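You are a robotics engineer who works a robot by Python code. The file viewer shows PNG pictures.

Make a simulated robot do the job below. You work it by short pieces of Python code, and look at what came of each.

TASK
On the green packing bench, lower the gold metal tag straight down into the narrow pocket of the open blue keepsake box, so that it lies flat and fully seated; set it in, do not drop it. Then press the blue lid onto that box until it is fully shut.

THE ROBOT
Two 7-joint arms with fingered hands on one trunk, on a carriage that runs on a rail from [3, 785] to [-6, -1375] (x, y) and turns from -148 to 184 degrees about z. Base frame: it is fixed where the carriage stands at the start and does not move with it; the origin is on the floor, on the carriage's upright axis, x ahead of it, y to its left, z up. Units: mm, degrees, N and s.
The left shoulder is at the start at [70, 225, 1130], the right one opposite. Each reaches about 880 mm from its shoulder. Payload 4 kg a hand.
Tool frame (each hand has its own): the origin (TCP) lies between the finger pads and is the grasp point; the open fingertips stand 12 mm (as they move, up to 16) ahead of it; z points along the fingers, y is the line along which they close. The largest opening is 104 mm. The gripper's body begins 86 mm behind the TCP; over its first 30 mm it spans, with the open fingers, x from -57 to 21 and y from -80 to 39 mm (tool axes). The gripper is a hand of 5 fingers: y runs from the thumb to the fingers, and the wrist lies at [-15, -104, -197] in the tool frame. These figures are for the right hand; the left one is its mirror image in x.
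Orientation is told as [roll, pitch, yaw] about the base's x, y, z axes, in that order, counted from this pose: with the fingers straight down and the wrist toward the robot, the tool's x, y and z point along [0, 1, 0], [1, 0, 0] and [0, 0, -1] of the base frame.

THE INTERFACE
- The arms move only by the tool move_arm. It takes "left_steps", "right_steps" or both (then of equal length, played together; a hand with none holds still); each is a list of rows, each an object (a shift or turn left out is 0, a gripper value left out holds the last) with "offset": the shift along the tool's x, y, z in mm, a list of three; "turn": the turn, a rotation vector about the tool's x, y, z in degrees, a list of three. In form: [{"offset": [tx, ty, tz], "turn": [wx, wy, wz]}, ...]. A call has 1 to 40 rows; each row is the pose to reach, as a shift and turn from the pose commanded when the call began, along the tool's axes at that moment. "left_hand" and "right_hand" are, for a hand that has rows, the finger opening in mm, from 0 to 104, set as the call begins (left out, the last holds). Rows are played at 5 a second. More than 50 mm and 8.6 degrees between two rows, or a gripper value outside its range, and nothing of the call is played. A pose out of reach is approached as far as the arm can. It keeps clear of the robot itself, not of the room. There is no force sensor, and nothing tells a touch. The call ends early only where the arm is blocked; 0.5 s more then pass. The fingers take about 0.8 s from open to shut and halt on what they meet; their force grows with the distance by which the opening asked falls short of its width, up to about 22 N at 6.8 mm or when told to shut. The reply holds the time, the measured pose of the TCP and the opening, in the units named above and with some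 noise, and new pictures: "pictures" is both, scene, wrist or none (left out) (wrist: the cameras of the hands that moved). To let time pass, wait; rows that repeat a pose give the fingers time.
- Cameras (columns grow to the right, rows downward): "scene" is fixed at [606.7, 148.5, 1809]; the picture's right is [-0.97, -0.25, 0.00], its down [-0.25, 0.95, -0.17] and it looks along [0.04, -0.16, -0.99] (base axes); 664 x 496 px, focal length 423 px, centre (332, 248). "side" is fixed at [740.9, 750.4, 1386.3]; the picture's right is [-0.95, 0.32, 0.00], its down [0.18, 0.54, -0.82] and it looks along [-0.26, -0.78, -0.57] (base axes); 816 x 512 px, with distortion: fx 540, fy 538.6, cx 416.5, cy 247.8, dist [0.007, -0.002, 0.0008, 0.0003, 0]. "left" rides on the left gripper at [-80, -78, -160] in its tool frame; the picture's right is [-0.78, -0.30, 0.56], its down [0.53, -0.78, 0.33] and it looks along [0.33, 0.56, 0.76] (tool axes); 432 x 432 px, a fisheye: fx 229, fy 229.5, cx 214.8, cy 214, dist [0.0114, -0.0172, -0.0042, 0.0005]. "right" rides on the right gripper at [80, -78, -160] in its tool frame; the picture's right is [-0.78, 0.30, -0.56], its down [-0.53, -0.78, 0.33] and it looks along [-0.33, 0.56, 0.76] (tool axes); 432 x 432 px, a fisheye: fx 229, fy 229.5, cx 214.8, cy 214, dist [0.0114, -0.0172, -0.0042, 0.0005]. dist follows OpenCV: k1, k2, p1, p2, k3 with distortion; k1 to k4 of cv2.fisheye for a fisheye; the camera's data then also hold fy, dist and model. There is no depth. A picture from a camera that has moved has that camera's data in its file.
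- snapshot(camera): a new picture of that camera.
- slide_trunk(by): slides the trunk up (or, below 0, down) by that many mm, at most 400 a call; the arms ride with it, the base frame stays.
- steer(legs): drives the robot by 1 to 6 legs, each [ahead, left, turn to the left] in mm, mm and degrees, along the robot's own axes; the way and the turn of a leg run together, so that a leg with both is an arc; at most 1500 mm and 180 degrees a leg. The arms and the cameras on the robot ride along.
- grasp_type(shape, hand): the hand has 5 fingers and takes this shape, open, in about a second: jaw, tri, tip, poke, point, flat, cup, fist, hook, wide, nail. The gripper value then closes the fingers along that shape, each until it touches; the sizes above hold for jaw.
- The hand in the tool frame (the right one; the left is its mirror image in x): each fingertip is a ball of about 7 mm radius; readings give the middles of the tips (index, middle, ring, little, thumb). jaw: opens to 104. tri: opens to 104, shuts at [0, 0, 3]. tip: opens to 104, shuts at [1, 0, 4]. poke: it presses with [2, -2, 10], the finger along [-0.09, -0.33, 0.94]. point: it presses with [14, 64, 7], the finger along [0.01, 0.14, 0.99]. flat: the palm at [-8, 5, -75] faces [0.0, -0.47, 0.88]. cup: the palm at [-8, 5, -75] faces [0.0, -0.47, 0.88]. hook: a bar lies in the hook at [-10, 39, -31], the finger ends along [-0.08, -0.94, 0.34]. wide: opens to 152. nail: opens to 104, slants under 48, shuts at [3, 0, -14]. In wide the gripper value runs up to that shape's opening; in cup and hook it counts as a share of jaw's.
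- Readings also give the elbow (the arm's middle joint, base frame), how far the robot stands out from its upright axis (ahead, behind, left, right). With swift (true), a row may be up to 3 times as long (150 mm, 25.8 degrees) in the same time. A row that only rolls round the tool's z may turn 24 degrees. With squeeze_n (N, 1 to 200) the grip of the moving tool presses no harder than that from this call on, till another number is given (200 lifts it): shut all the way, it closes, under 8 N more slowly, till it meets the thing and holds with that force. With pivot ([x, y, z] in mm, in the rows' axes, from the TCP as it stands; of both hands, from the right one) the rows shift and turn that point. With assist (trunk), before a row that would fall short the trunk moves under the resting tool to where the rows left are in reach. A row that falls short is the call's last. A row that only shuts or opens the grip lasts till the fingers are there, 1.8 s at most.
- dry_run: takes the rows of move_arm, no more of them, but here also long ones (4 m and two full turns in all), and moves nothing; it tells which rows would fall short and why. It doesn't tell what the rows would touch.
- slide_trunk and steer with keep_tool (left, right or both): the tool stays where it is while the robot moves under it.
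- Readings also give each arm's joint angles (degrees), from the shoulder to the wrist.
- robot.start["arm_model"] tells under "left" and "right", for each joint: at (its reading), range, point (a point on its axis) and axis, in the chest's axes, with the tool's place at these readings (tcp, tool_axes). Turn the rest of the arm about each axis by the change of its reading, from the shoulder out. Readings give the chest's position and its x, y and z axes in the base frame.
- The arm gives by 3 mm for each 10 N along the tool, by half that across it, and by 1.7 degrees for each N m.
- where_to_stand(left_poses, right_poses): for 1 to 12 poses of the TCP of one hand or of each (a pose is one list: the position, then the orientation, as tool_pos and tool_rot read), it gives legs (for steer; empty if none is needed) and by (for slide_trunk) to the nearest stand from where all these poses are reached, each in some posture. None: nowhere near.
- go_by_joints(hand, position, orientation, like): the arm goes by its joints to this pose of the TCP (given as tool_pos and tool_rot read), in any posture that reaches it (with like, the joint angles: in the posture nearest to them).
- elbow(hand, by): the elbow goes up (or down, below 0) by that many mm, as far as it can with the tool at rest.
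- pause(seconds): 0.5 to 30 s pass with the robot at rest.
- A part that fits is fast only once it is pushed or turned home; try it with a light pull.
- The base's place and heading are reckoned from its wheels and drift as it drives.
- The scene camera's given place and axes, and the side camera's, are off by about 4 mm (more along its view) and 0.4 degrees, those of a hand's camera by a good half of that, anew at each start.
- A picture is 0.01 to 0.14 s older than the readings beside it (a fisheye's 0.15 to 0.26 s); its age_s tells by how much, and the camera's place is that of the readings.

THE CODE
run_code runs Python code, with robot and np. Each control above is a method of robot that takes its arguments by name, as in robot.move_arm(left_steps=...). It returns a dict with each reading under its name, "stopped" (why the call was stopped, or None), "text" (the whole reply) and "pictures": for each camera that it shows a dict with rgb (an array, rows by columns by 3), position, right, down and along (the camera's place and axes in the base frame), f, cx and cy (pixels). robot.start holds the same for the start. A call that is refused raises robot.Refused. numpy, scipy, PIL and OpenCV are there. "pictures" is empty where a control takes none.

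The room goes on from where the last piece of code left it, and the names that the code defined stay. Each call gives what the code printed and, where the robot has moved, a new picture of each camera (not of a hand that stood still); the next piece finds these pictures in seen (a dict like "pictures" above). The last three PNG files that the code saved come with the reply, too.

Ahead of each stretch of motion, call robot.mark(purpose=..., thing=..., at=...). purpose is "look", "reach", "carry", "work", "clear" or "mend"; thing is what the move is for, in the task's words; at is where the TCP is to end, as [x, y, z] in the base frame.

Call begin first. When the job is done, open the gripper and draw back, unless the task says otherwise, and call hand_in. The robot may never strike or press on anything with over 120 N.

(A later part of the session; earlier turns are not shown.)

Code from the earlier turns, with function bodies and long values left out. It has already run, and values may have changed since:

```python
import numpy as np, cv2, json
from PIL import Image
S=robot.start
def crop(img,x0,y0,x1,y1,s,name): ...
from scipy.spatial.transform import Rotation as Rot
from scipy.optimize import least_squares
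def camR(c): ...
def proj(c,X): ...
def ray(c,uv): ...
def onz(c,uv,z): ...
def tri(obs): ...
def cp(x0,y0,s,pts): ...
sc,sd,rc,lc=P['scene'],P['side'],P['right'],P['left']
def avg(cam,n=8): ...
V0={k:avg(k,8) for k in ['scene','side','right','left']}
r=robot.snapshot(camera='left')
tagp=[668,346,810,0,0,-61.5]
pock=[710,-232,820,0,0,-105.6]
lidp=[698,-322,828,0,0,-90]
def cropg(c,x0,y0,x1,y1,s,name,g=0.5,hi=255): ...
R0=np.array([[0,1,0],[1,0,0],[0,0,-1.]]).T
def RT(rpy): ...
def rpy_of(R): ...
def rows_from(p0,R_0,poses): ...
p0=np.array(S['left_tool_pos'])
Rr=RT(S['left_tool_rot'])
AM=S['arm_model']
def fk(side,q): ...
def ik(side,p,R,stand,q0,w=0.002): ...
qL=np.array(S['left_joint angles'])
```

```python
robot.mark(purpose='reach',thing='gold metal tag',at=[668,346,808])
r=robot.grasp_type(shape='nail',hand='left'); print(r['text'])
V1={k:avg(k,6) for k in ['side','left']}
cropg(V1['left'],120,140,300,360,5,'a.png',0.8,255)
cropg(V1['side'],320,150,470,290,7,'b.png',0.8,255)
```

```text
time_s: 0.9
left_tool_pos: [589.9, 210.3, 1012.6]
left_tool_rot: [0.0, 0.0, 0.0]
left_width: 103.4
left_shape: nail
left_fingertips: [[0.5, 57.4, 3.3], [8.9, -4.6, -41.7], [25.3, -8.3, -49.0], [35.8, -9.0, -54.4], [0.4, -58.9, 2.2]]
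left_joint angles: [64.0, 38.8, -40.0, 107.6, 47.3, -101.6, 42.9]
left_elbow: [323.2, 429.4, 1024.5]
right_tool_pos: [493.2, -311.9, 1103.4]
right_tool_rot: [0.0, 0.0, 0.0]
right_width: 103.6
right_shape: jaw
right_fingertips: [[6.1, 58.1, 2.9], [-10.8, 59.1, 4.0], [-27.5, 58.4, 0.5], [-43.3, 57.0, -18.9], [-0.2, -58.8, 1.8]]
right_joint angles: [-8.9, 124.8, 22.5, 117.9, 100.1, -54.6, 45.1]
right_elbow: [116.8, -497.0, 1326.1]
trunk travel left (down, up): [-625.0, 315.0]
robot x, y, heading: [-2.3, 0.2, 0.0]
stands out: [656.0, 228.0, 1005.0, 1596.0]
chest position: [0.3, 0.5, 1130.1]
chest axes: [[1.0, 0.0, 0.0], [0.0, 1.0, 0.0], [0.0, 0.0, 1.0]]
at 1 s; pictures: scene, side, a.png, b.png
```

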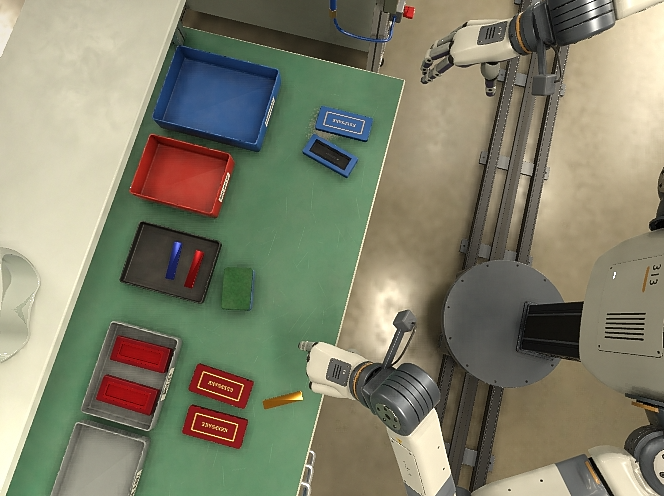

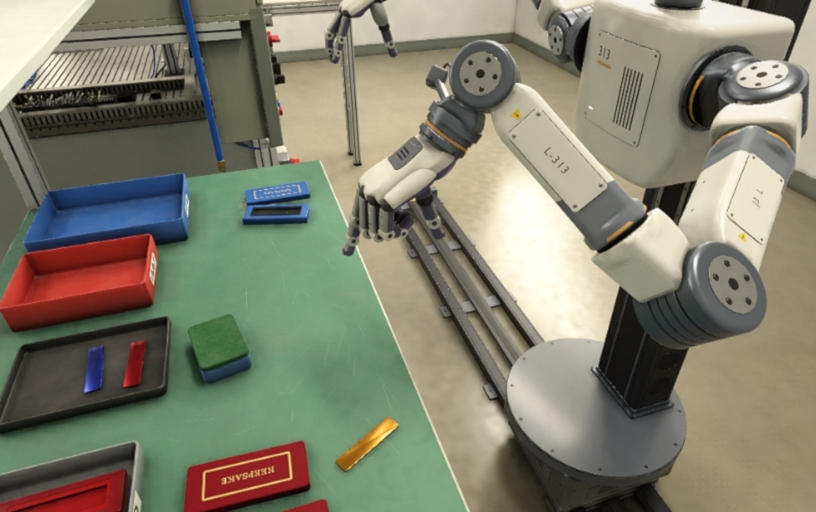

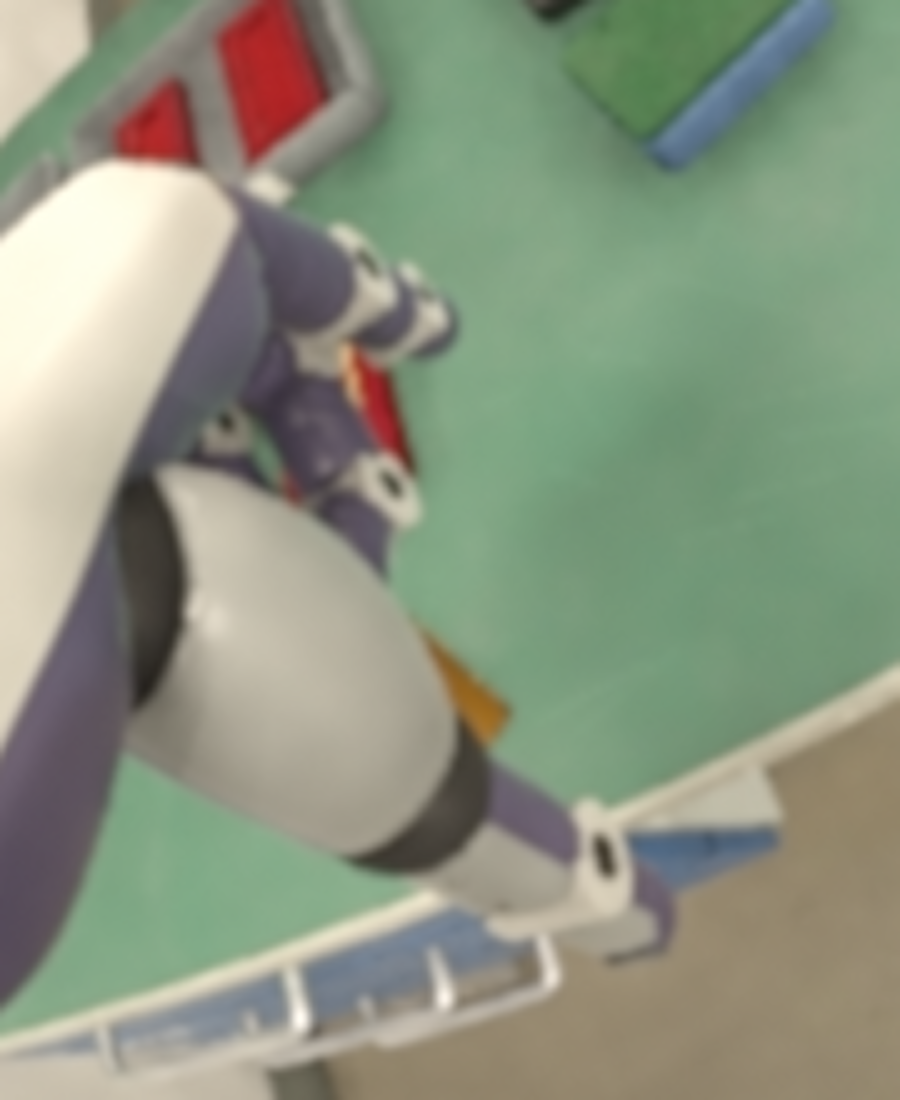

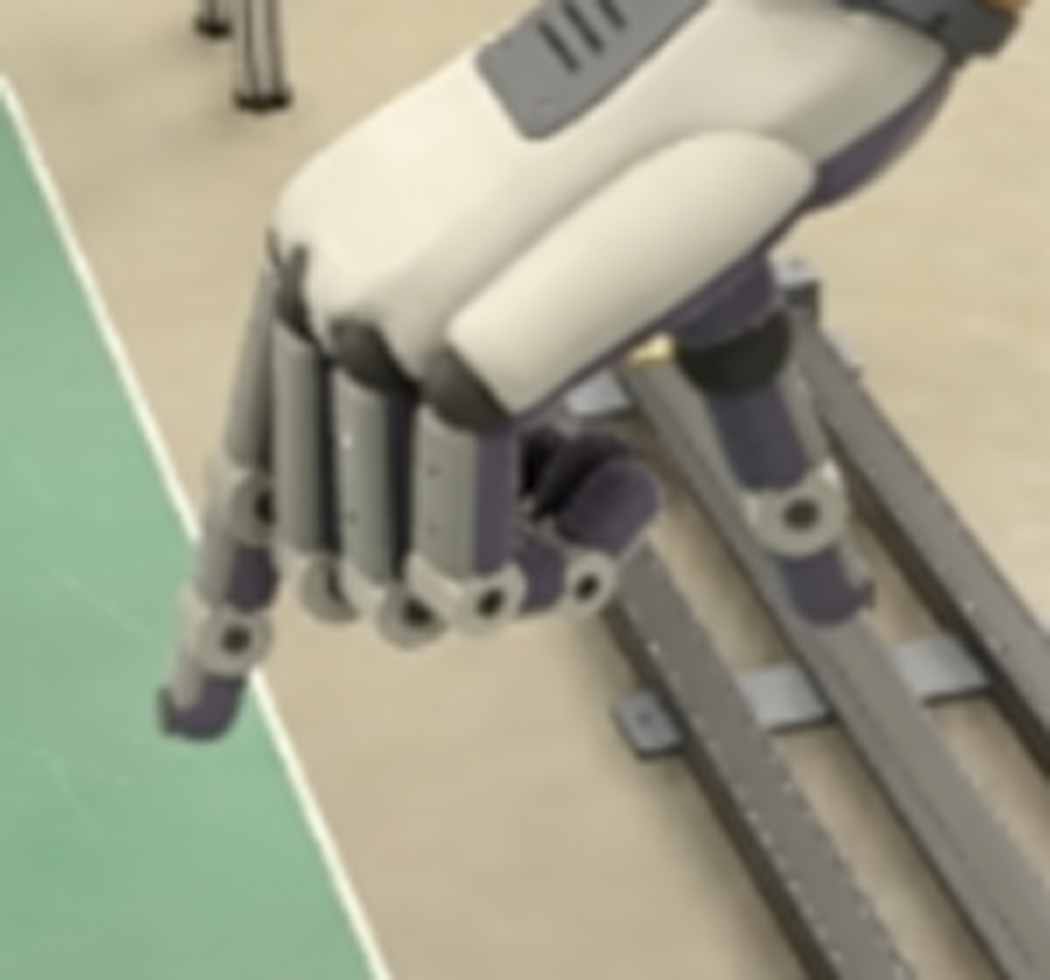

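```python
from scipy.spatial.transform import Slerp
CMD={'left':(np.array([590.0,210.3,1012.6]),RT([0,0,0]))}
LOG=[]
def path(p0,R_0,p1,R1,n,ease=True,via=None):
    out=[]; rv=Rot.from_matrix(R_0.T@R1).as_rotvec()
    for i in range(1,n+1):
        t=i/n; s=(0.5*t+0.5*(3*t*t-2*t**3)) if ease else t
        if via is None: p=p0+(np.array(p1)-p0)*s
        else: p=(1-s)**2*p0+2*s*(1-s)*np.array(via)+s*s*np.array(p1)
        out.append((p,R_0@Rot.from_rotvec(rv*s).as_matrix()))
    return out
def show(r,h='left'):
    print('t',r['time_s'],'stopped',r['stopped'],'pos',r[h+'_tool_pos'],'rot',r[h+'_tool_rot'],'w',r[h+'_width'])
    print('  cmd',np.round(CMD[h][0],1),np.round(rpy_of(CMD[h][1]),1),'tips',r[h+'_fingertips'],'q',r[h+'_joint angles'],'chest',r['chest position'])
def play(poses,h='left',hand=None,**kw):
    p0,R_0=CMD[h]; a={h+'_steps':rows_from(p0,R_0,poses)}
    if hand is not None: a[h+'_hand']=hand
    r=robot.move_arm(**a,**kw); CMD[h]=(np.array(poses[-1][0],float),poses[-1][1]); LOG.append(r); show(r,h)
    if r['stopped']: print(r['text'])
    return r
def go(p,rpy,n,h='left',hand=None,via=None,ease=True,**kw):
    R1=RT(rpy) if np.shape(rpy)==(3,) else rpy
    return play(path(*CMD[h],np.array(p,float),R1,n,ease,via),h,hand,**kw)
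r=go([668,346.5,860],[0,0,-61.5],10,hand=31,via=[660,335,960])
V2={k:avg(k,6) for k in ['side','left','scene']}; r2=r
cropg(V2['left'],130,150,310,350,5,'a.png',0.8,255)
cropg(V2['side'],300,310,470,490,6,'b.png',0.8,255)
```

```text
t 3.5 stopped None pos [667.1, 343.8, 860.0] rot [0.1, -0.1, -61.5] w 30.8
  cmd [668.  346.5 860. ] [  0.    0.  -61.5] tips [[-2.0, 22.7, -12.9], [9.5, -3.8, -46.3], [25.4, -7.2, -55.5], [36.2, -8.0, -61.7], [-2.3, -23.4, -14.5]] q [59.7, 38.5, -34.8, 54.3, 82.4, -82.9, -60.3] chest [0.2, 0.4, 1130.1]
at 3 s; pictures: scene, left, side, a.png, b.png
```

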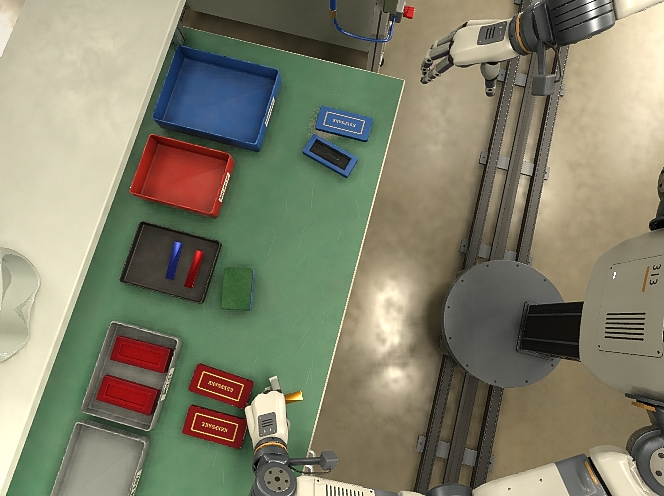

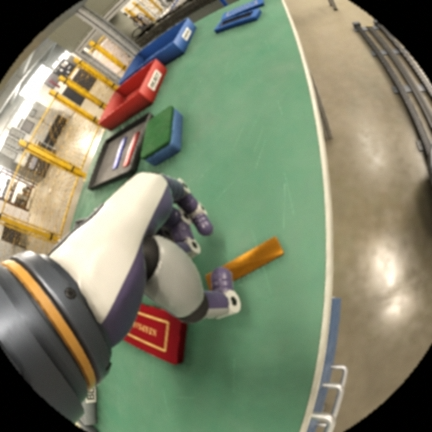

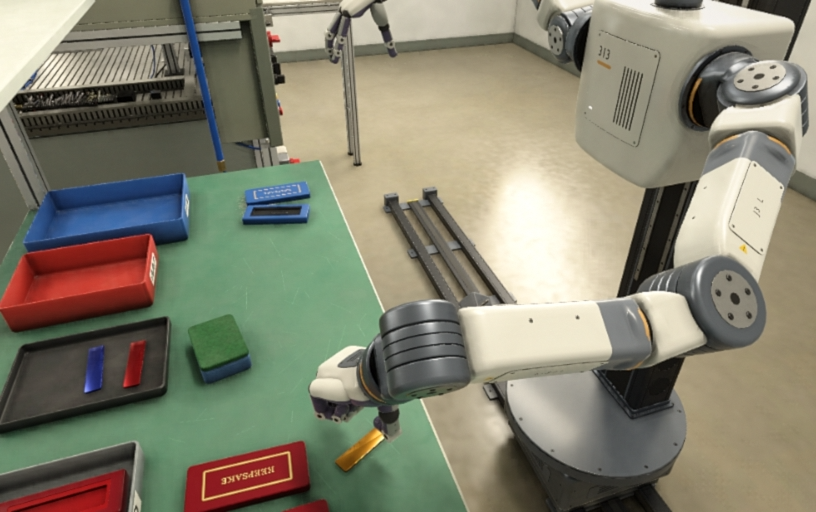

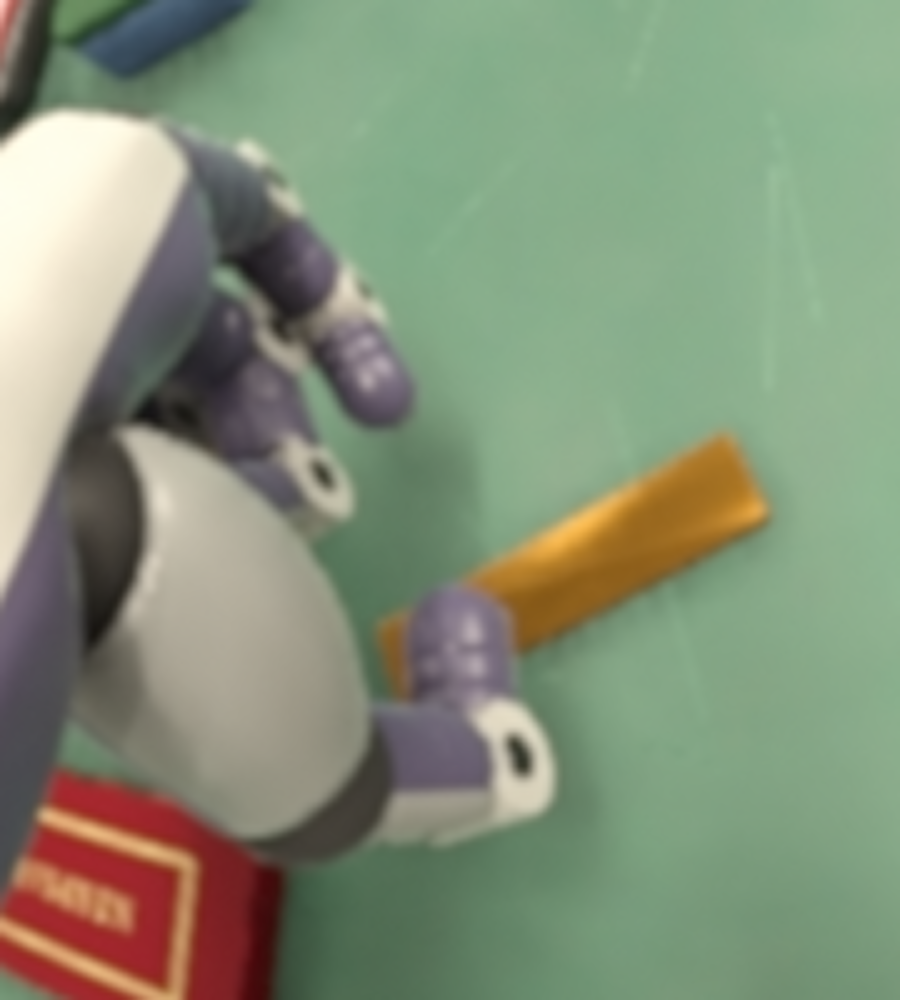

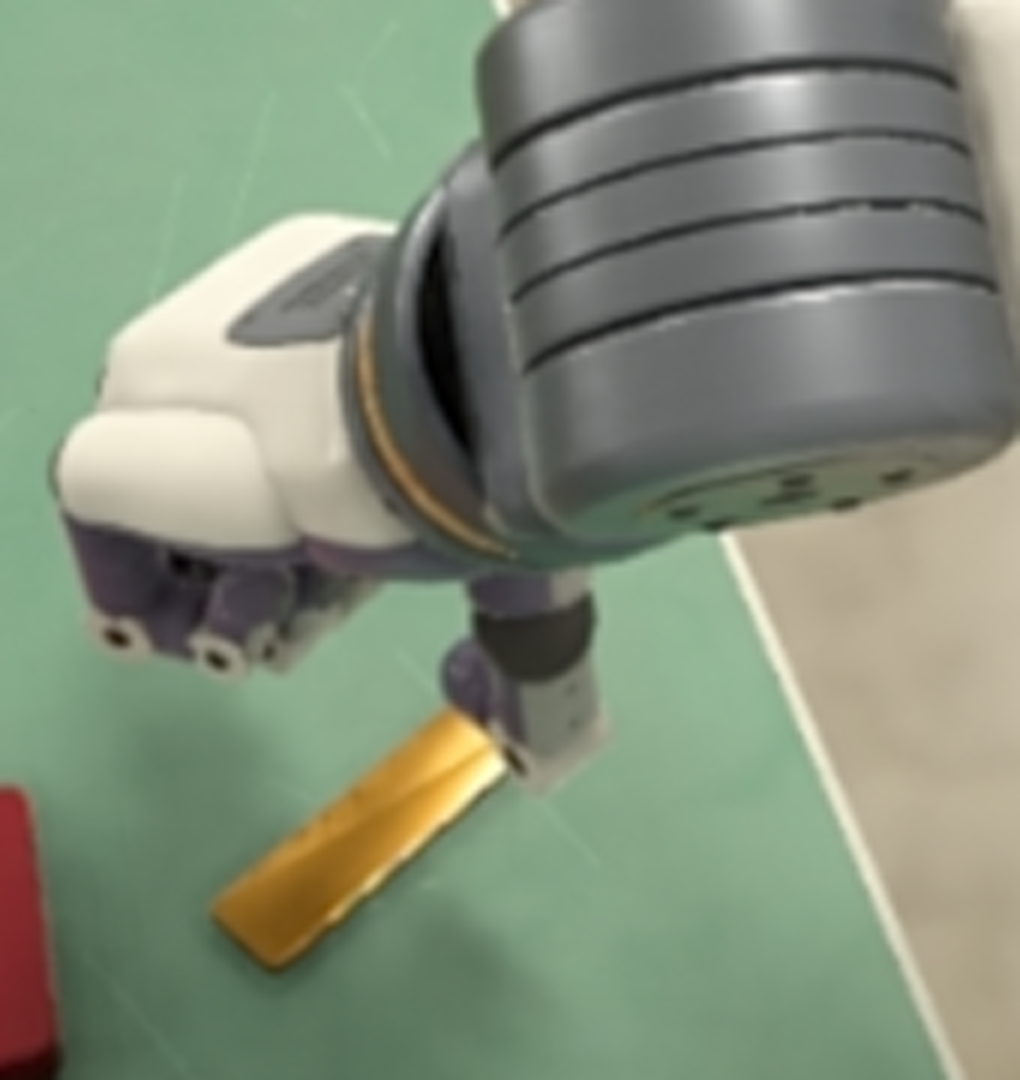

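```python
l2=V2['left']
tl=cp(130,150,5,[(376,625),(725,432),(771,513)])
ts=cp(250,375,14,[(175,360),(712,220),(748,348),(207,485)])
td=cp(325,405,12,[(120,680),(762,135),(888,238),(250,795)])
for a,b,c in zip(ts,td,tl):
    print(*tri([(sc,a),(sd,b),(l2,c)]),'| left only z820',onz(l2,c,820))
l1=V1['left']; c1=cp(120,140,5,[(512,712)])[0]
print(tri([(l1,c1),(l2,tl[1])]))
def toolcam(c,r,h='left'):
    R=RT(r[h+'_tool_rot']); return R.T@(c['position']-np.array(r[h+'_tool_pos'])), camR(c)@R
np.set_printoptions(precision=3); print(toolcam(l2,r2)); print(toolcam(lc,S)); np.set_printoptions(precision=1)
def overlay(c,polys,box,s,name,pts=None,g=0.8,circles=None):
    x0,y0,x1,y1=box; im=c['rgbf'] if 'rgbf' in c else c['rgb'].astype(np.float32)
    a=cv2.resize(im[y0:y1,x0:x1],None,fx=s,fy=s,interpolation=cv2.INTER_CUBIC)
    a=np.ascontiguousarray((np.clip(a/255,0,1)**g*255).astype(np.uint8))
    for poly,col in polys:
        poly=np.array(poly,float); pp=[]
        for i in range(len(poly)):
            A,B=poly[i],poly[(i+1)%len(poly)]
            pp+= [A+(B-A)*t for t in np.linspace(0,1,12)]
        uv=(proj(c,pp)-[x0,y0])*s-0.5
        cv2.polylines(a,[np.round(uv*16).astype(np.int32)],True,col,1,cv2.LINE_AA,4)
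    if pts is not None:
        for uv in pts:
            u=(np.array(uv)-[x0,y0])*s-0.5; cv2.circle(a,(int(round(u[0])),int(round(u[1]))),2,(255,255,0),-1)
    for X,rad in (circles or []):
        u=(proj(c,X)[0]-[x0,y0])*s-0.5; rr=rad*c['f']/np.linalg.norm(X-c['position'])*s
        cv2.circle(a,(int(round(u[0])),int(round(u[1]))),int(rr),(0,255,255),1,cv2.LINE_AA)
    Image.fromarray(a).save(name)
def rect(cx,cy,yaw,L,W,z):
    c,s=np.cos(np.radians(yaw)),np.sin(np.radians(yaw))
    return np.array([[cx+c*a*L/2-s*b*W/2,cy+s*a*L/2+c*b*W/2,z] for a,b in [(1,1),(1,-1),(-1,-1),(-1,1)]])
def tips(r,h='left'):
    return np.array(r[h+'_tool_pos'])+np.array(r[h+'_fingertips'])@RT(r[h+'_tool_rot']).T
T=tips(r2)
overlay(l2,[(rect(668.1,346.5,28.5,88,19.6,820.5),(255,0,0))],(170,190,300,330),7,'a.png',circles=[(T[0],7.5),(T[4],8)])
overlay(V2['side'],[(rect(668.1,346.5,28.5,88,19.6,820.5),(255,0,0))],(320,390,420,480),10,'b.png',circles=[(T[0],7.5),(T[4],8)])
overlay(V2['scene'],[(rect(668.1,346.5,28.5,88,19.6,820.5),(255,0,0))],(235,360,315,440),10,'c.png',circles=[(T[0],7.5),(T[4],8)])
```

```text
[711.4 358.3 819. ] [[0.6, -0.3], [-0.6, 0.1], [-0.6, 0.8]] | left only z820 [710.  357.5 820. ]
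[634.  317.2 819.6] [[0.5, 0.3], [-0.3, 0.6], [-0.7, -0.8]] | left only z820 [633.1 318.1 820. ]
[624.1 334.  820. ] [[0.2, -0.1], [0.4, 0.2], [-0.9, -0.1]] | left only z820 [623.3 334.1 820. ]
(array([633.5, 317.5, 817.7]), [[-0.1, -0.2], [0.4, 0.0]])
(array([ -80.065,  -78.505, -160.077]), array([[-0.776, -0.295,  0.558],
       [ 0.535, -0.776,  0.334],
       [ 0.334,  0.557,  0.76 ]]))
(array([ -81.9,  -80.1, -159.9]), array([[-0.777, -0.296,  0.555],
       [ 0.534, -0.777,  0.333],
       [ 0.333,  0.555,  0.762]]))
at 3 s; pictures: a.png, b.png, c.png
```

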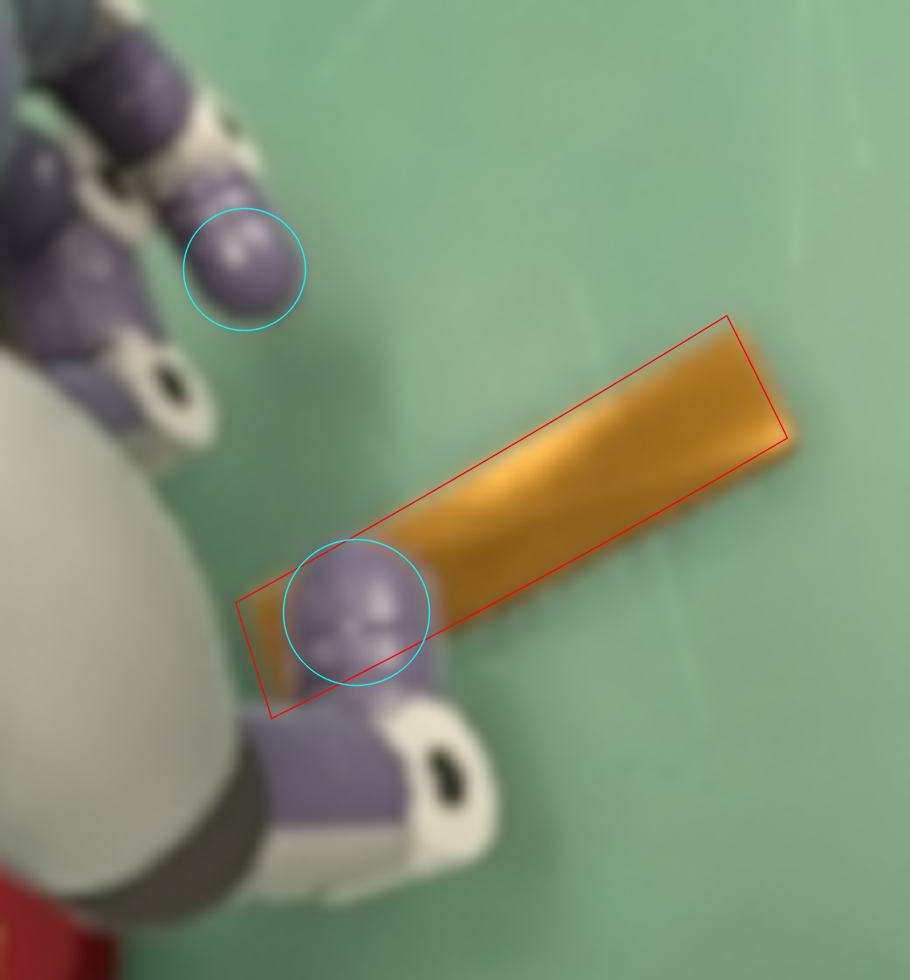

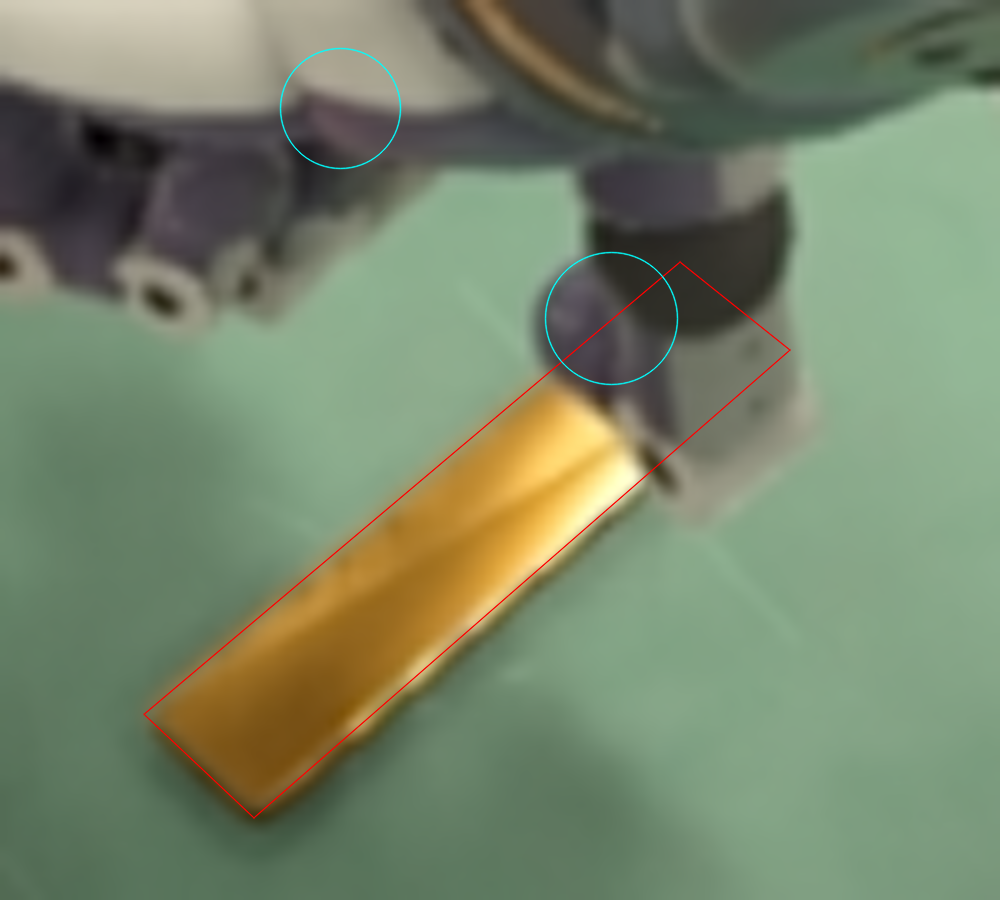

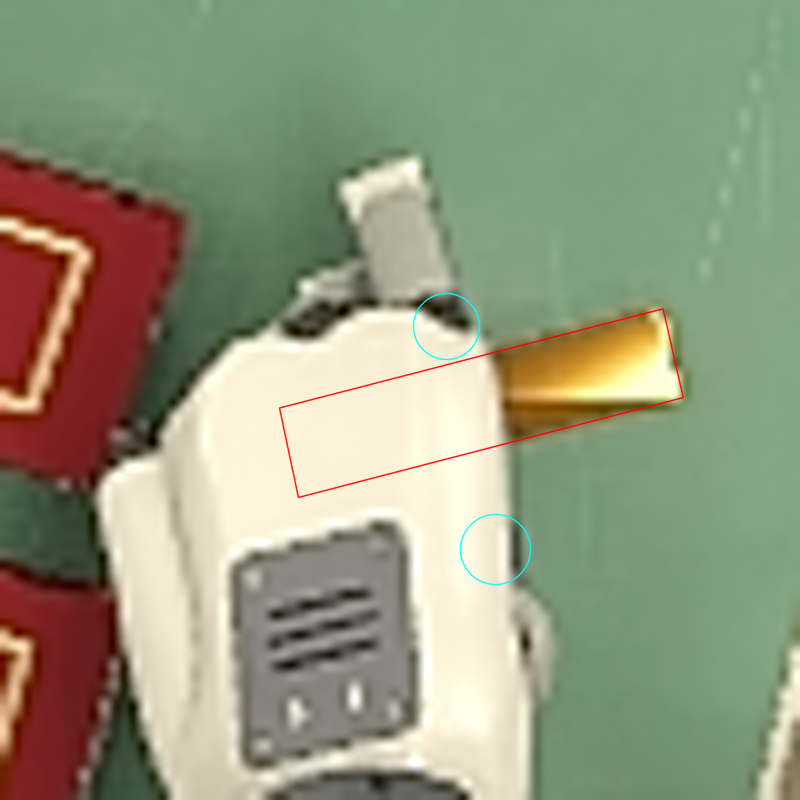

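```python
CMD['left']=(np.array([667.1,343.8,860.0]),RT([0,0,-61.5]))
r=go([669.2,346.7,820],[0,0,-62],4)
V3={k:avg(k,6) for k in ['side','left']}; r3=r
l3=V3['left']; T=tips(r3)
np.set_printoptions(precision=2); print(toolcam(l3,r3)[0]); np.set_printoptions(precision=1)
overlay(l3,[(rect(667.3,346,28.,88,19.6,820),(255,0,0))],(160,190,310,330),7,'a.png',circles=[(T[0],7),(T[4],8)])
cropg(l3,160,190,310,330,7,'b.png',0.8)
overlay(V3['side'],[(rect(668.1,346.5,28.5,88,19.6,820.5),(255,0,0))],(320,390,420,480),10,'c.png',circles=[(T[0],7),(T[4],8)])
```

```text
t 4.8 stopped None pos [670.0, 347.6, 820.5] rot [0.1, -0.3, -61.9] w 30.8
  cmd [669.2 346.7 820. ] [  0.   0. -62.] tips [[-2.0, 22.7, -12.9], [9.5, -3.8, -46.3], [25.4, -7.2, -55.5], [36.2, -8.0, -61.7], [-2.3, -23.4, -14.5]] q [57.6, 36.7, -34.6, 49.5, 82.0, -80.1, -65.4] chest [0.3, 0.5, 1130.1]
[ -82.3   -79.54 -158.76]
at 5 s; pictures: scene, left, side, a.png, b.png, c.png
```

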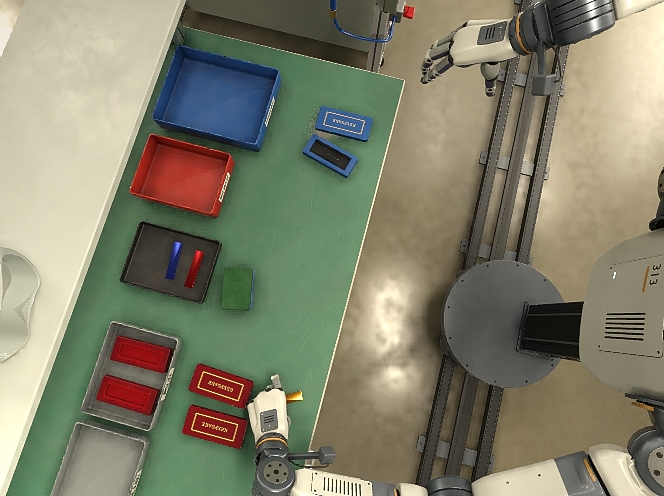

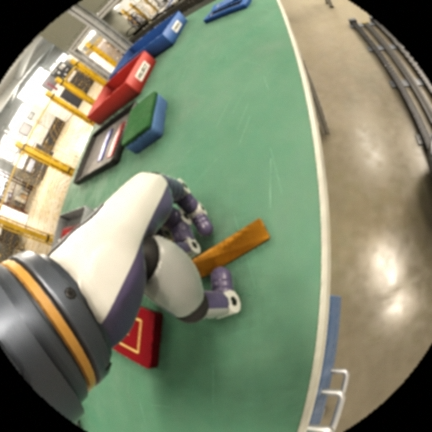

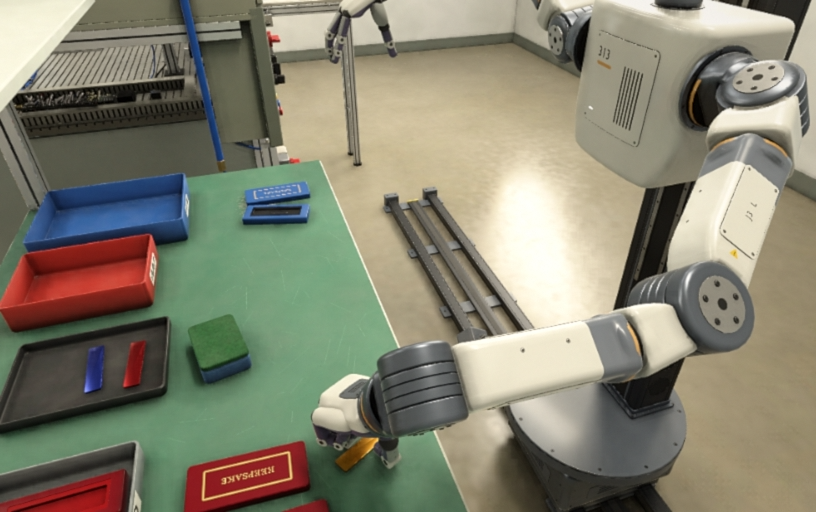

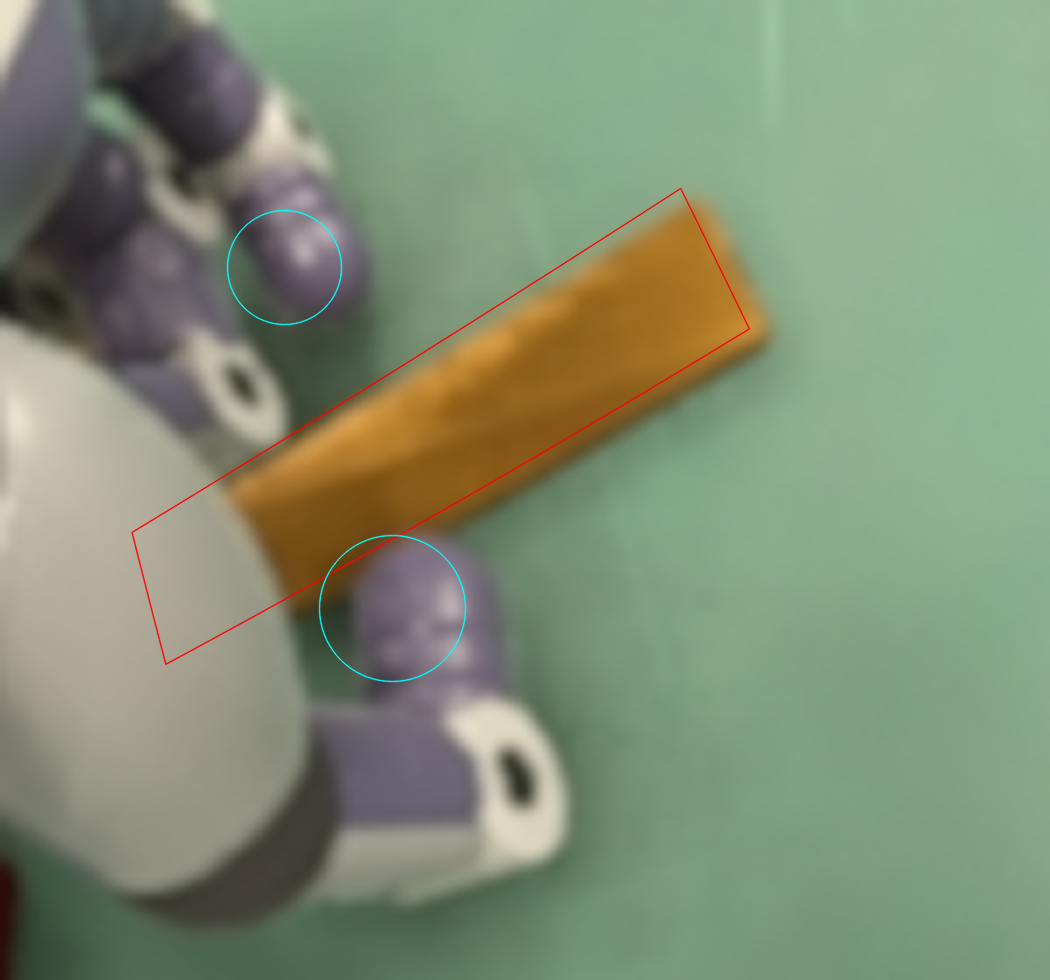

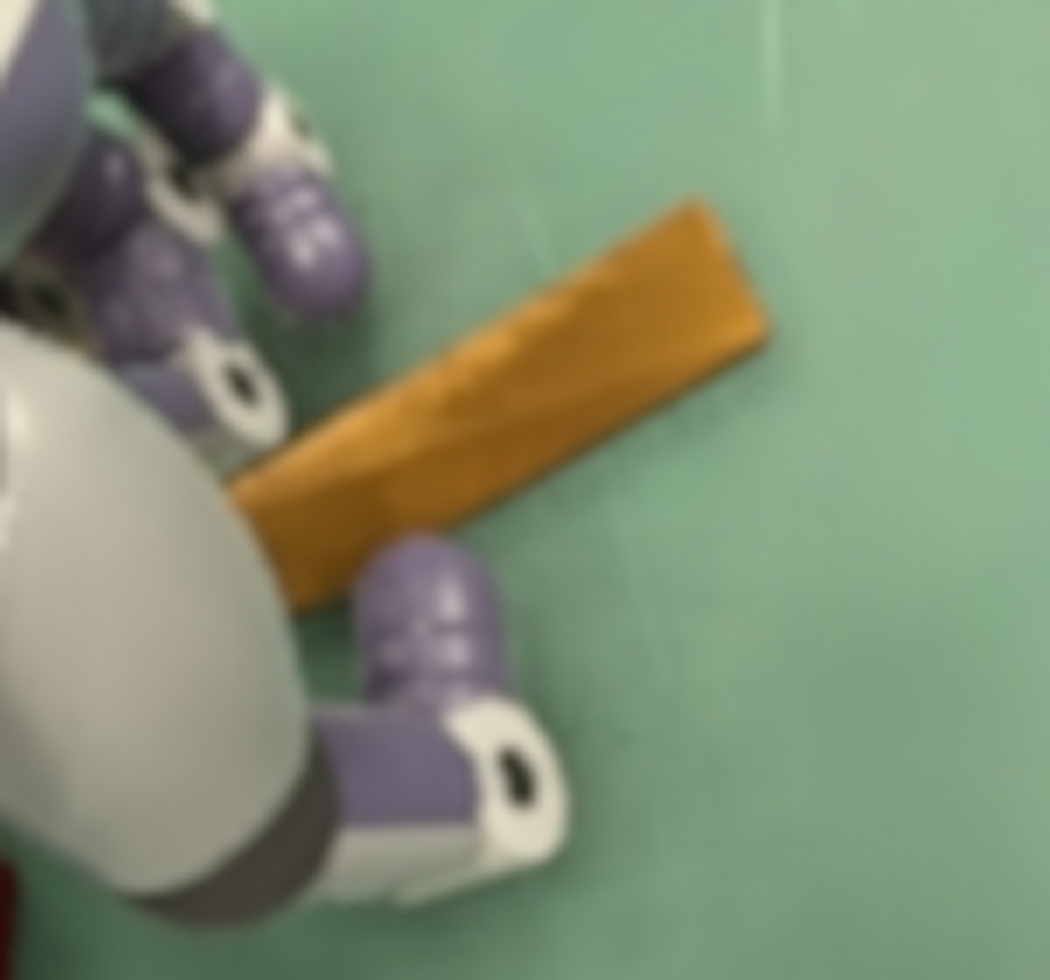

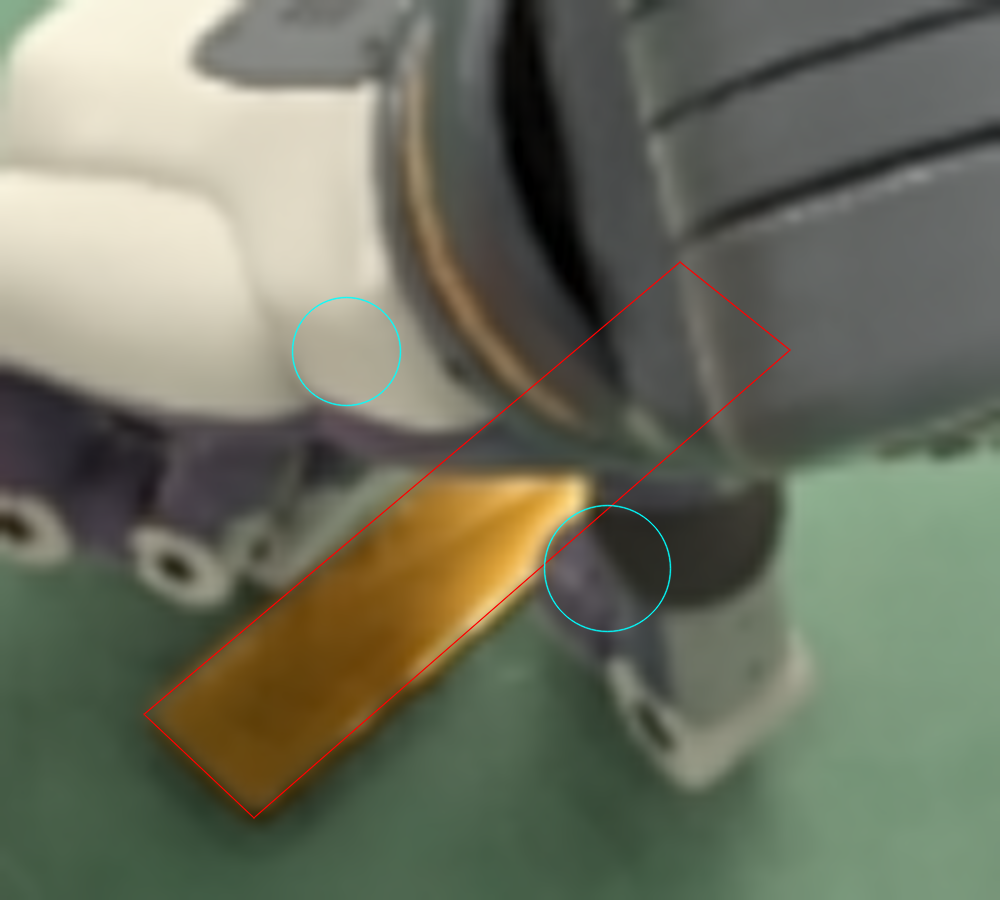

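```python
np.set_printoptions(precision=2)
MC=np.mean([toolcam(c,r)[1] for c,r in [(lc,S),(l2,r2),(l3,r3)]],0); u,s_,vt=np.linalg.svd(MC); MC=u@vt
def cam_tcp(c,mt=np.array([-80,-78,-160.])):
    R=camR(c).T@MC; return c['position']-R@mt,R
for c,r in [(lc,S),(l2,r2),(l3,r3)]:
    p,R=cam_tcp(c); a,b,_=fk('left',r['left_joint angles'])
    print('cam',p,rpy_of(R),'| read',r['left_tool_pos'],r['left_tool_rot'],'| fk',a+[0,0,1130],rpy_of(b))
tl3=cp(160,190,7,[(700,196),(773,328)])
for a,b in zip(tl[1:],tl3): print(tri([(l2,a),(l3,b)]),onz(l3,b,820),onz(l3,b,818))
print(tri([(l1,c1),(l3,tl3[0])]))
```

```text
cam [ 587.78  208.42 1012.45] [-0.01  0.03  0.03] | read [590.0, 210.3, 1012.6] [0.0, 0.0, 0.0] | fk [ 589.03  208.39 1012.54] [-0.03  0.03 -0.02]
cam [667.21 344.08 860.37] [  0.2   -0.22 -61.49] | read [667.1, 343.8, 860.0] [0.1, -0.1, -61.5] | fk [667.34 343.75 860.76] [  0.05  -0.22 -61.54]
cam [666.89 347.88 819.  ] [  0.01  -0.22 -61.94] | read [670.0, 347.6, 820.5] [0.1, -0.3, -61.9] | fk [669.6  347.68 819.69] [  0.    -0.23 -61.9 ]
(array([635.34, 315.09, 811.39]), [[0.9, -0.6], [-1.0, 0.7]]) [630.56 317.87 820.  ] [631.46 317.09 818.  ]
(array([626.38, 331.17, 808.12]), [[0.7, -0.5], [-0.8, 0.6]]) [621.06 334.08 820.  ] [621.83 333.5  818.  ]
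(array([632.2 , 317.06, 817.99]), [[0.2, 0.3], [-0.8, 0.1]])
at 5 s; pictures: none, as the robot has not moved
```

```python
def fkpose(r,h='left'):
    a,b,_=fk(h,r[h+'_joint angles']); Rc=np.array(r['chest axes']).T
    hd=r['robot x, y, heading'][2]; Rc=Rot.from_euler('z',hd,degrees=True).as_matrix()
    u,s_,vt=np.linalg.svd(b); b=u@vt
    return Rc@a+np.array(r['chest position'])-[0.3,0.5,0.1],Rc@b
MT=np.array([-80.3,-79.,-160.])
def camfrom(c,p,R,mt=None,mc=None):
    d=dict(c); d['position']=p+R@(MT if mt is None else mt); M=(MC if mc is None else mc)@R.T; d['right'],d['down'],d['along']=M; return d
L1,L2,L3=[camfrom(c,*fkpose(r)) for c,r in [(l1,S),(l2,r2),(l3,r3)]]
for a,b in zip(tl[1:],tl3): print(tri([(L2,a),(L3,b)]),onz(L3,b,820),onz(L2,a,820))
print(tri([(L1,c1),(L2,tl[1]),(L3,tl3[0])]))
for k in (1,2): print(tri([(sc,ts[k]),(sd,td[k]),(L2,tl[k]),(L3,tl3[k-1])]))
p,R=fkpose(r3); T=p+np.array(r3['left_fingertips'])@R.T
overlay(L3,[(rect(667.3,346,28.,88,19.6,819.5),(255,0,0))],(160,190,310,330),7,'a.png',circles=[(T[0],7),(T[4],8)])
print(T[0],T[4],(T[0]+T[4])/2)
```

```text
(array([631.5 , 319.13, 822.77]), [[-0.1, 0.1], [0.1, -0.1]]) [632.86 318.12 820.  ] [632.41 318.26 820.  ]
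(array([621.85, 335.11, 823.11]), [[-0.3, 0.2], [0.3, -0.3]]) [623.3 334.4 820. ] [622.61 334.28 820.  ]
(array([633.69, 317.26, 817.24]), [[-0.1, -0.0], [-0.2, -0.2], [0.4, 0.2]])
(array([633.77, 317.22, 818.84]), [[0.6, 0.2], [-0.1, 0.9], [-0.9, -0.7], [-0.4, -0.5]])
(array([623.89, 334.  , 819.35]), [[0.3, -0.1], [0.7, 0.5], [-1.1, -0.1], [-0.4, -0.2]])
[678.5  326.76 832.68] [656.52 367.29 834.1 ] [667.51 347.03 833.39]
at 5 s; pictures: a.png
```

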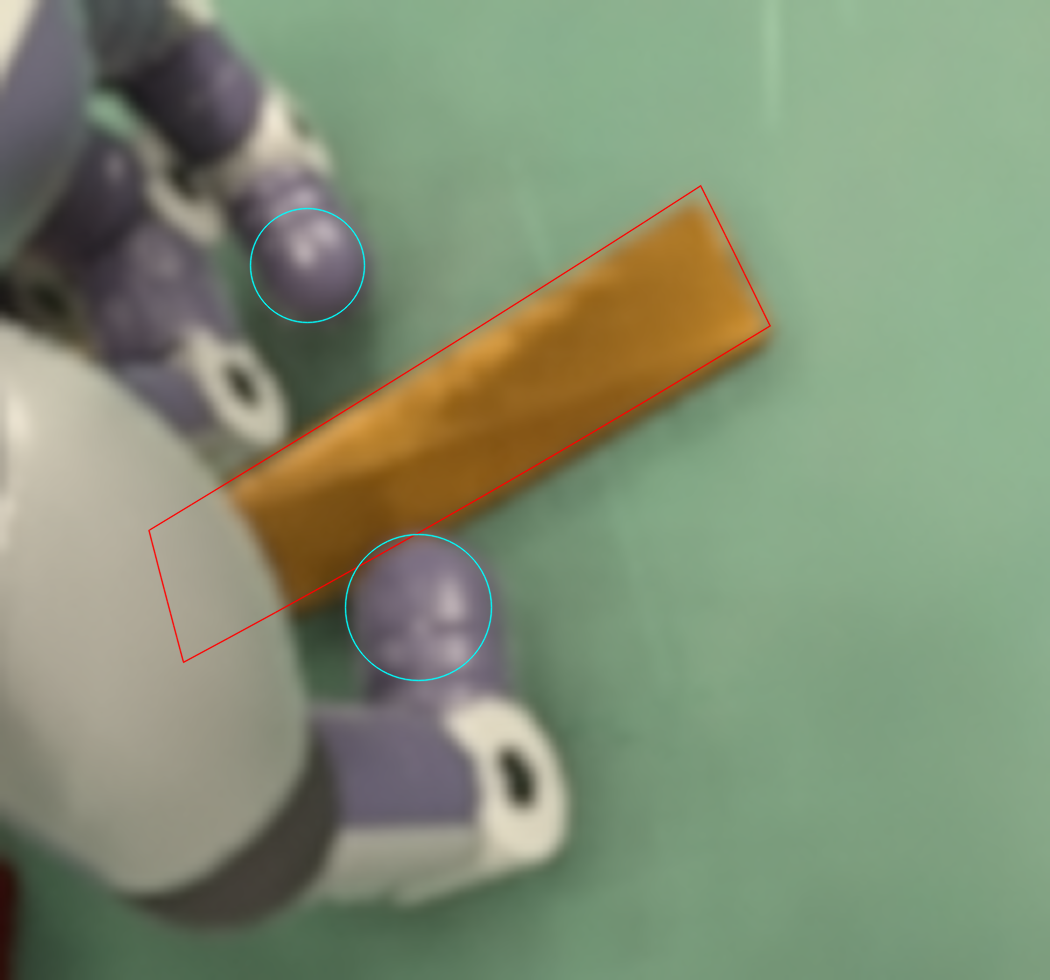

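```python
def rep(r,h='left'):
    p,R=fkpose(r,h); print('  fk',np.round(p,1),np.round(rpy_of(R),2),' fk-cmd',np.round(p-CMD[h][0],1))
rep(r3)
r=go([669.0,346.3,811.0],[0,0,-62],3); rep(r); r4=r
V4={k:avg(k,6) for k in ['side','left']}
cropg(V4['left'],160,190,310,330,7,'a.png',0.8)
cropg(V4['side'],320,400,420,490,10,'b.png',0.7)
```

```text
fk [669.6 347.7 819.7] [  0.    -0.23 -61.9 ]  fk-cmd [ 0.4  1.  -0.3]
t 5.8 stopped None pos [668.0, 347.5, 813.3] rot [0.1, -0.5, -61.8] w 30.8
  cmd [669.  346.3 811. ] [  0.   0. -62.] tips [[-1.5, 21.8, -14.2], [9.5, -3.8, -46.3], [25.4, -7.2, -55.5], [36.2, -8.0, -61.7], [-2.3, -23.4, -14.5]] q [57.0, 36.5, -34.4, 49.2, 82.0, -79.4, -66.0] chest [-0.0, 0.4, 1130.2]
  fk [669.5 347.2 813.4] [  0.14  -0.44 -61.85]  fk-cmd [0.5 0.9 2.4]
at 6 s; pictures: scene, left, side, a.png, b.png
```

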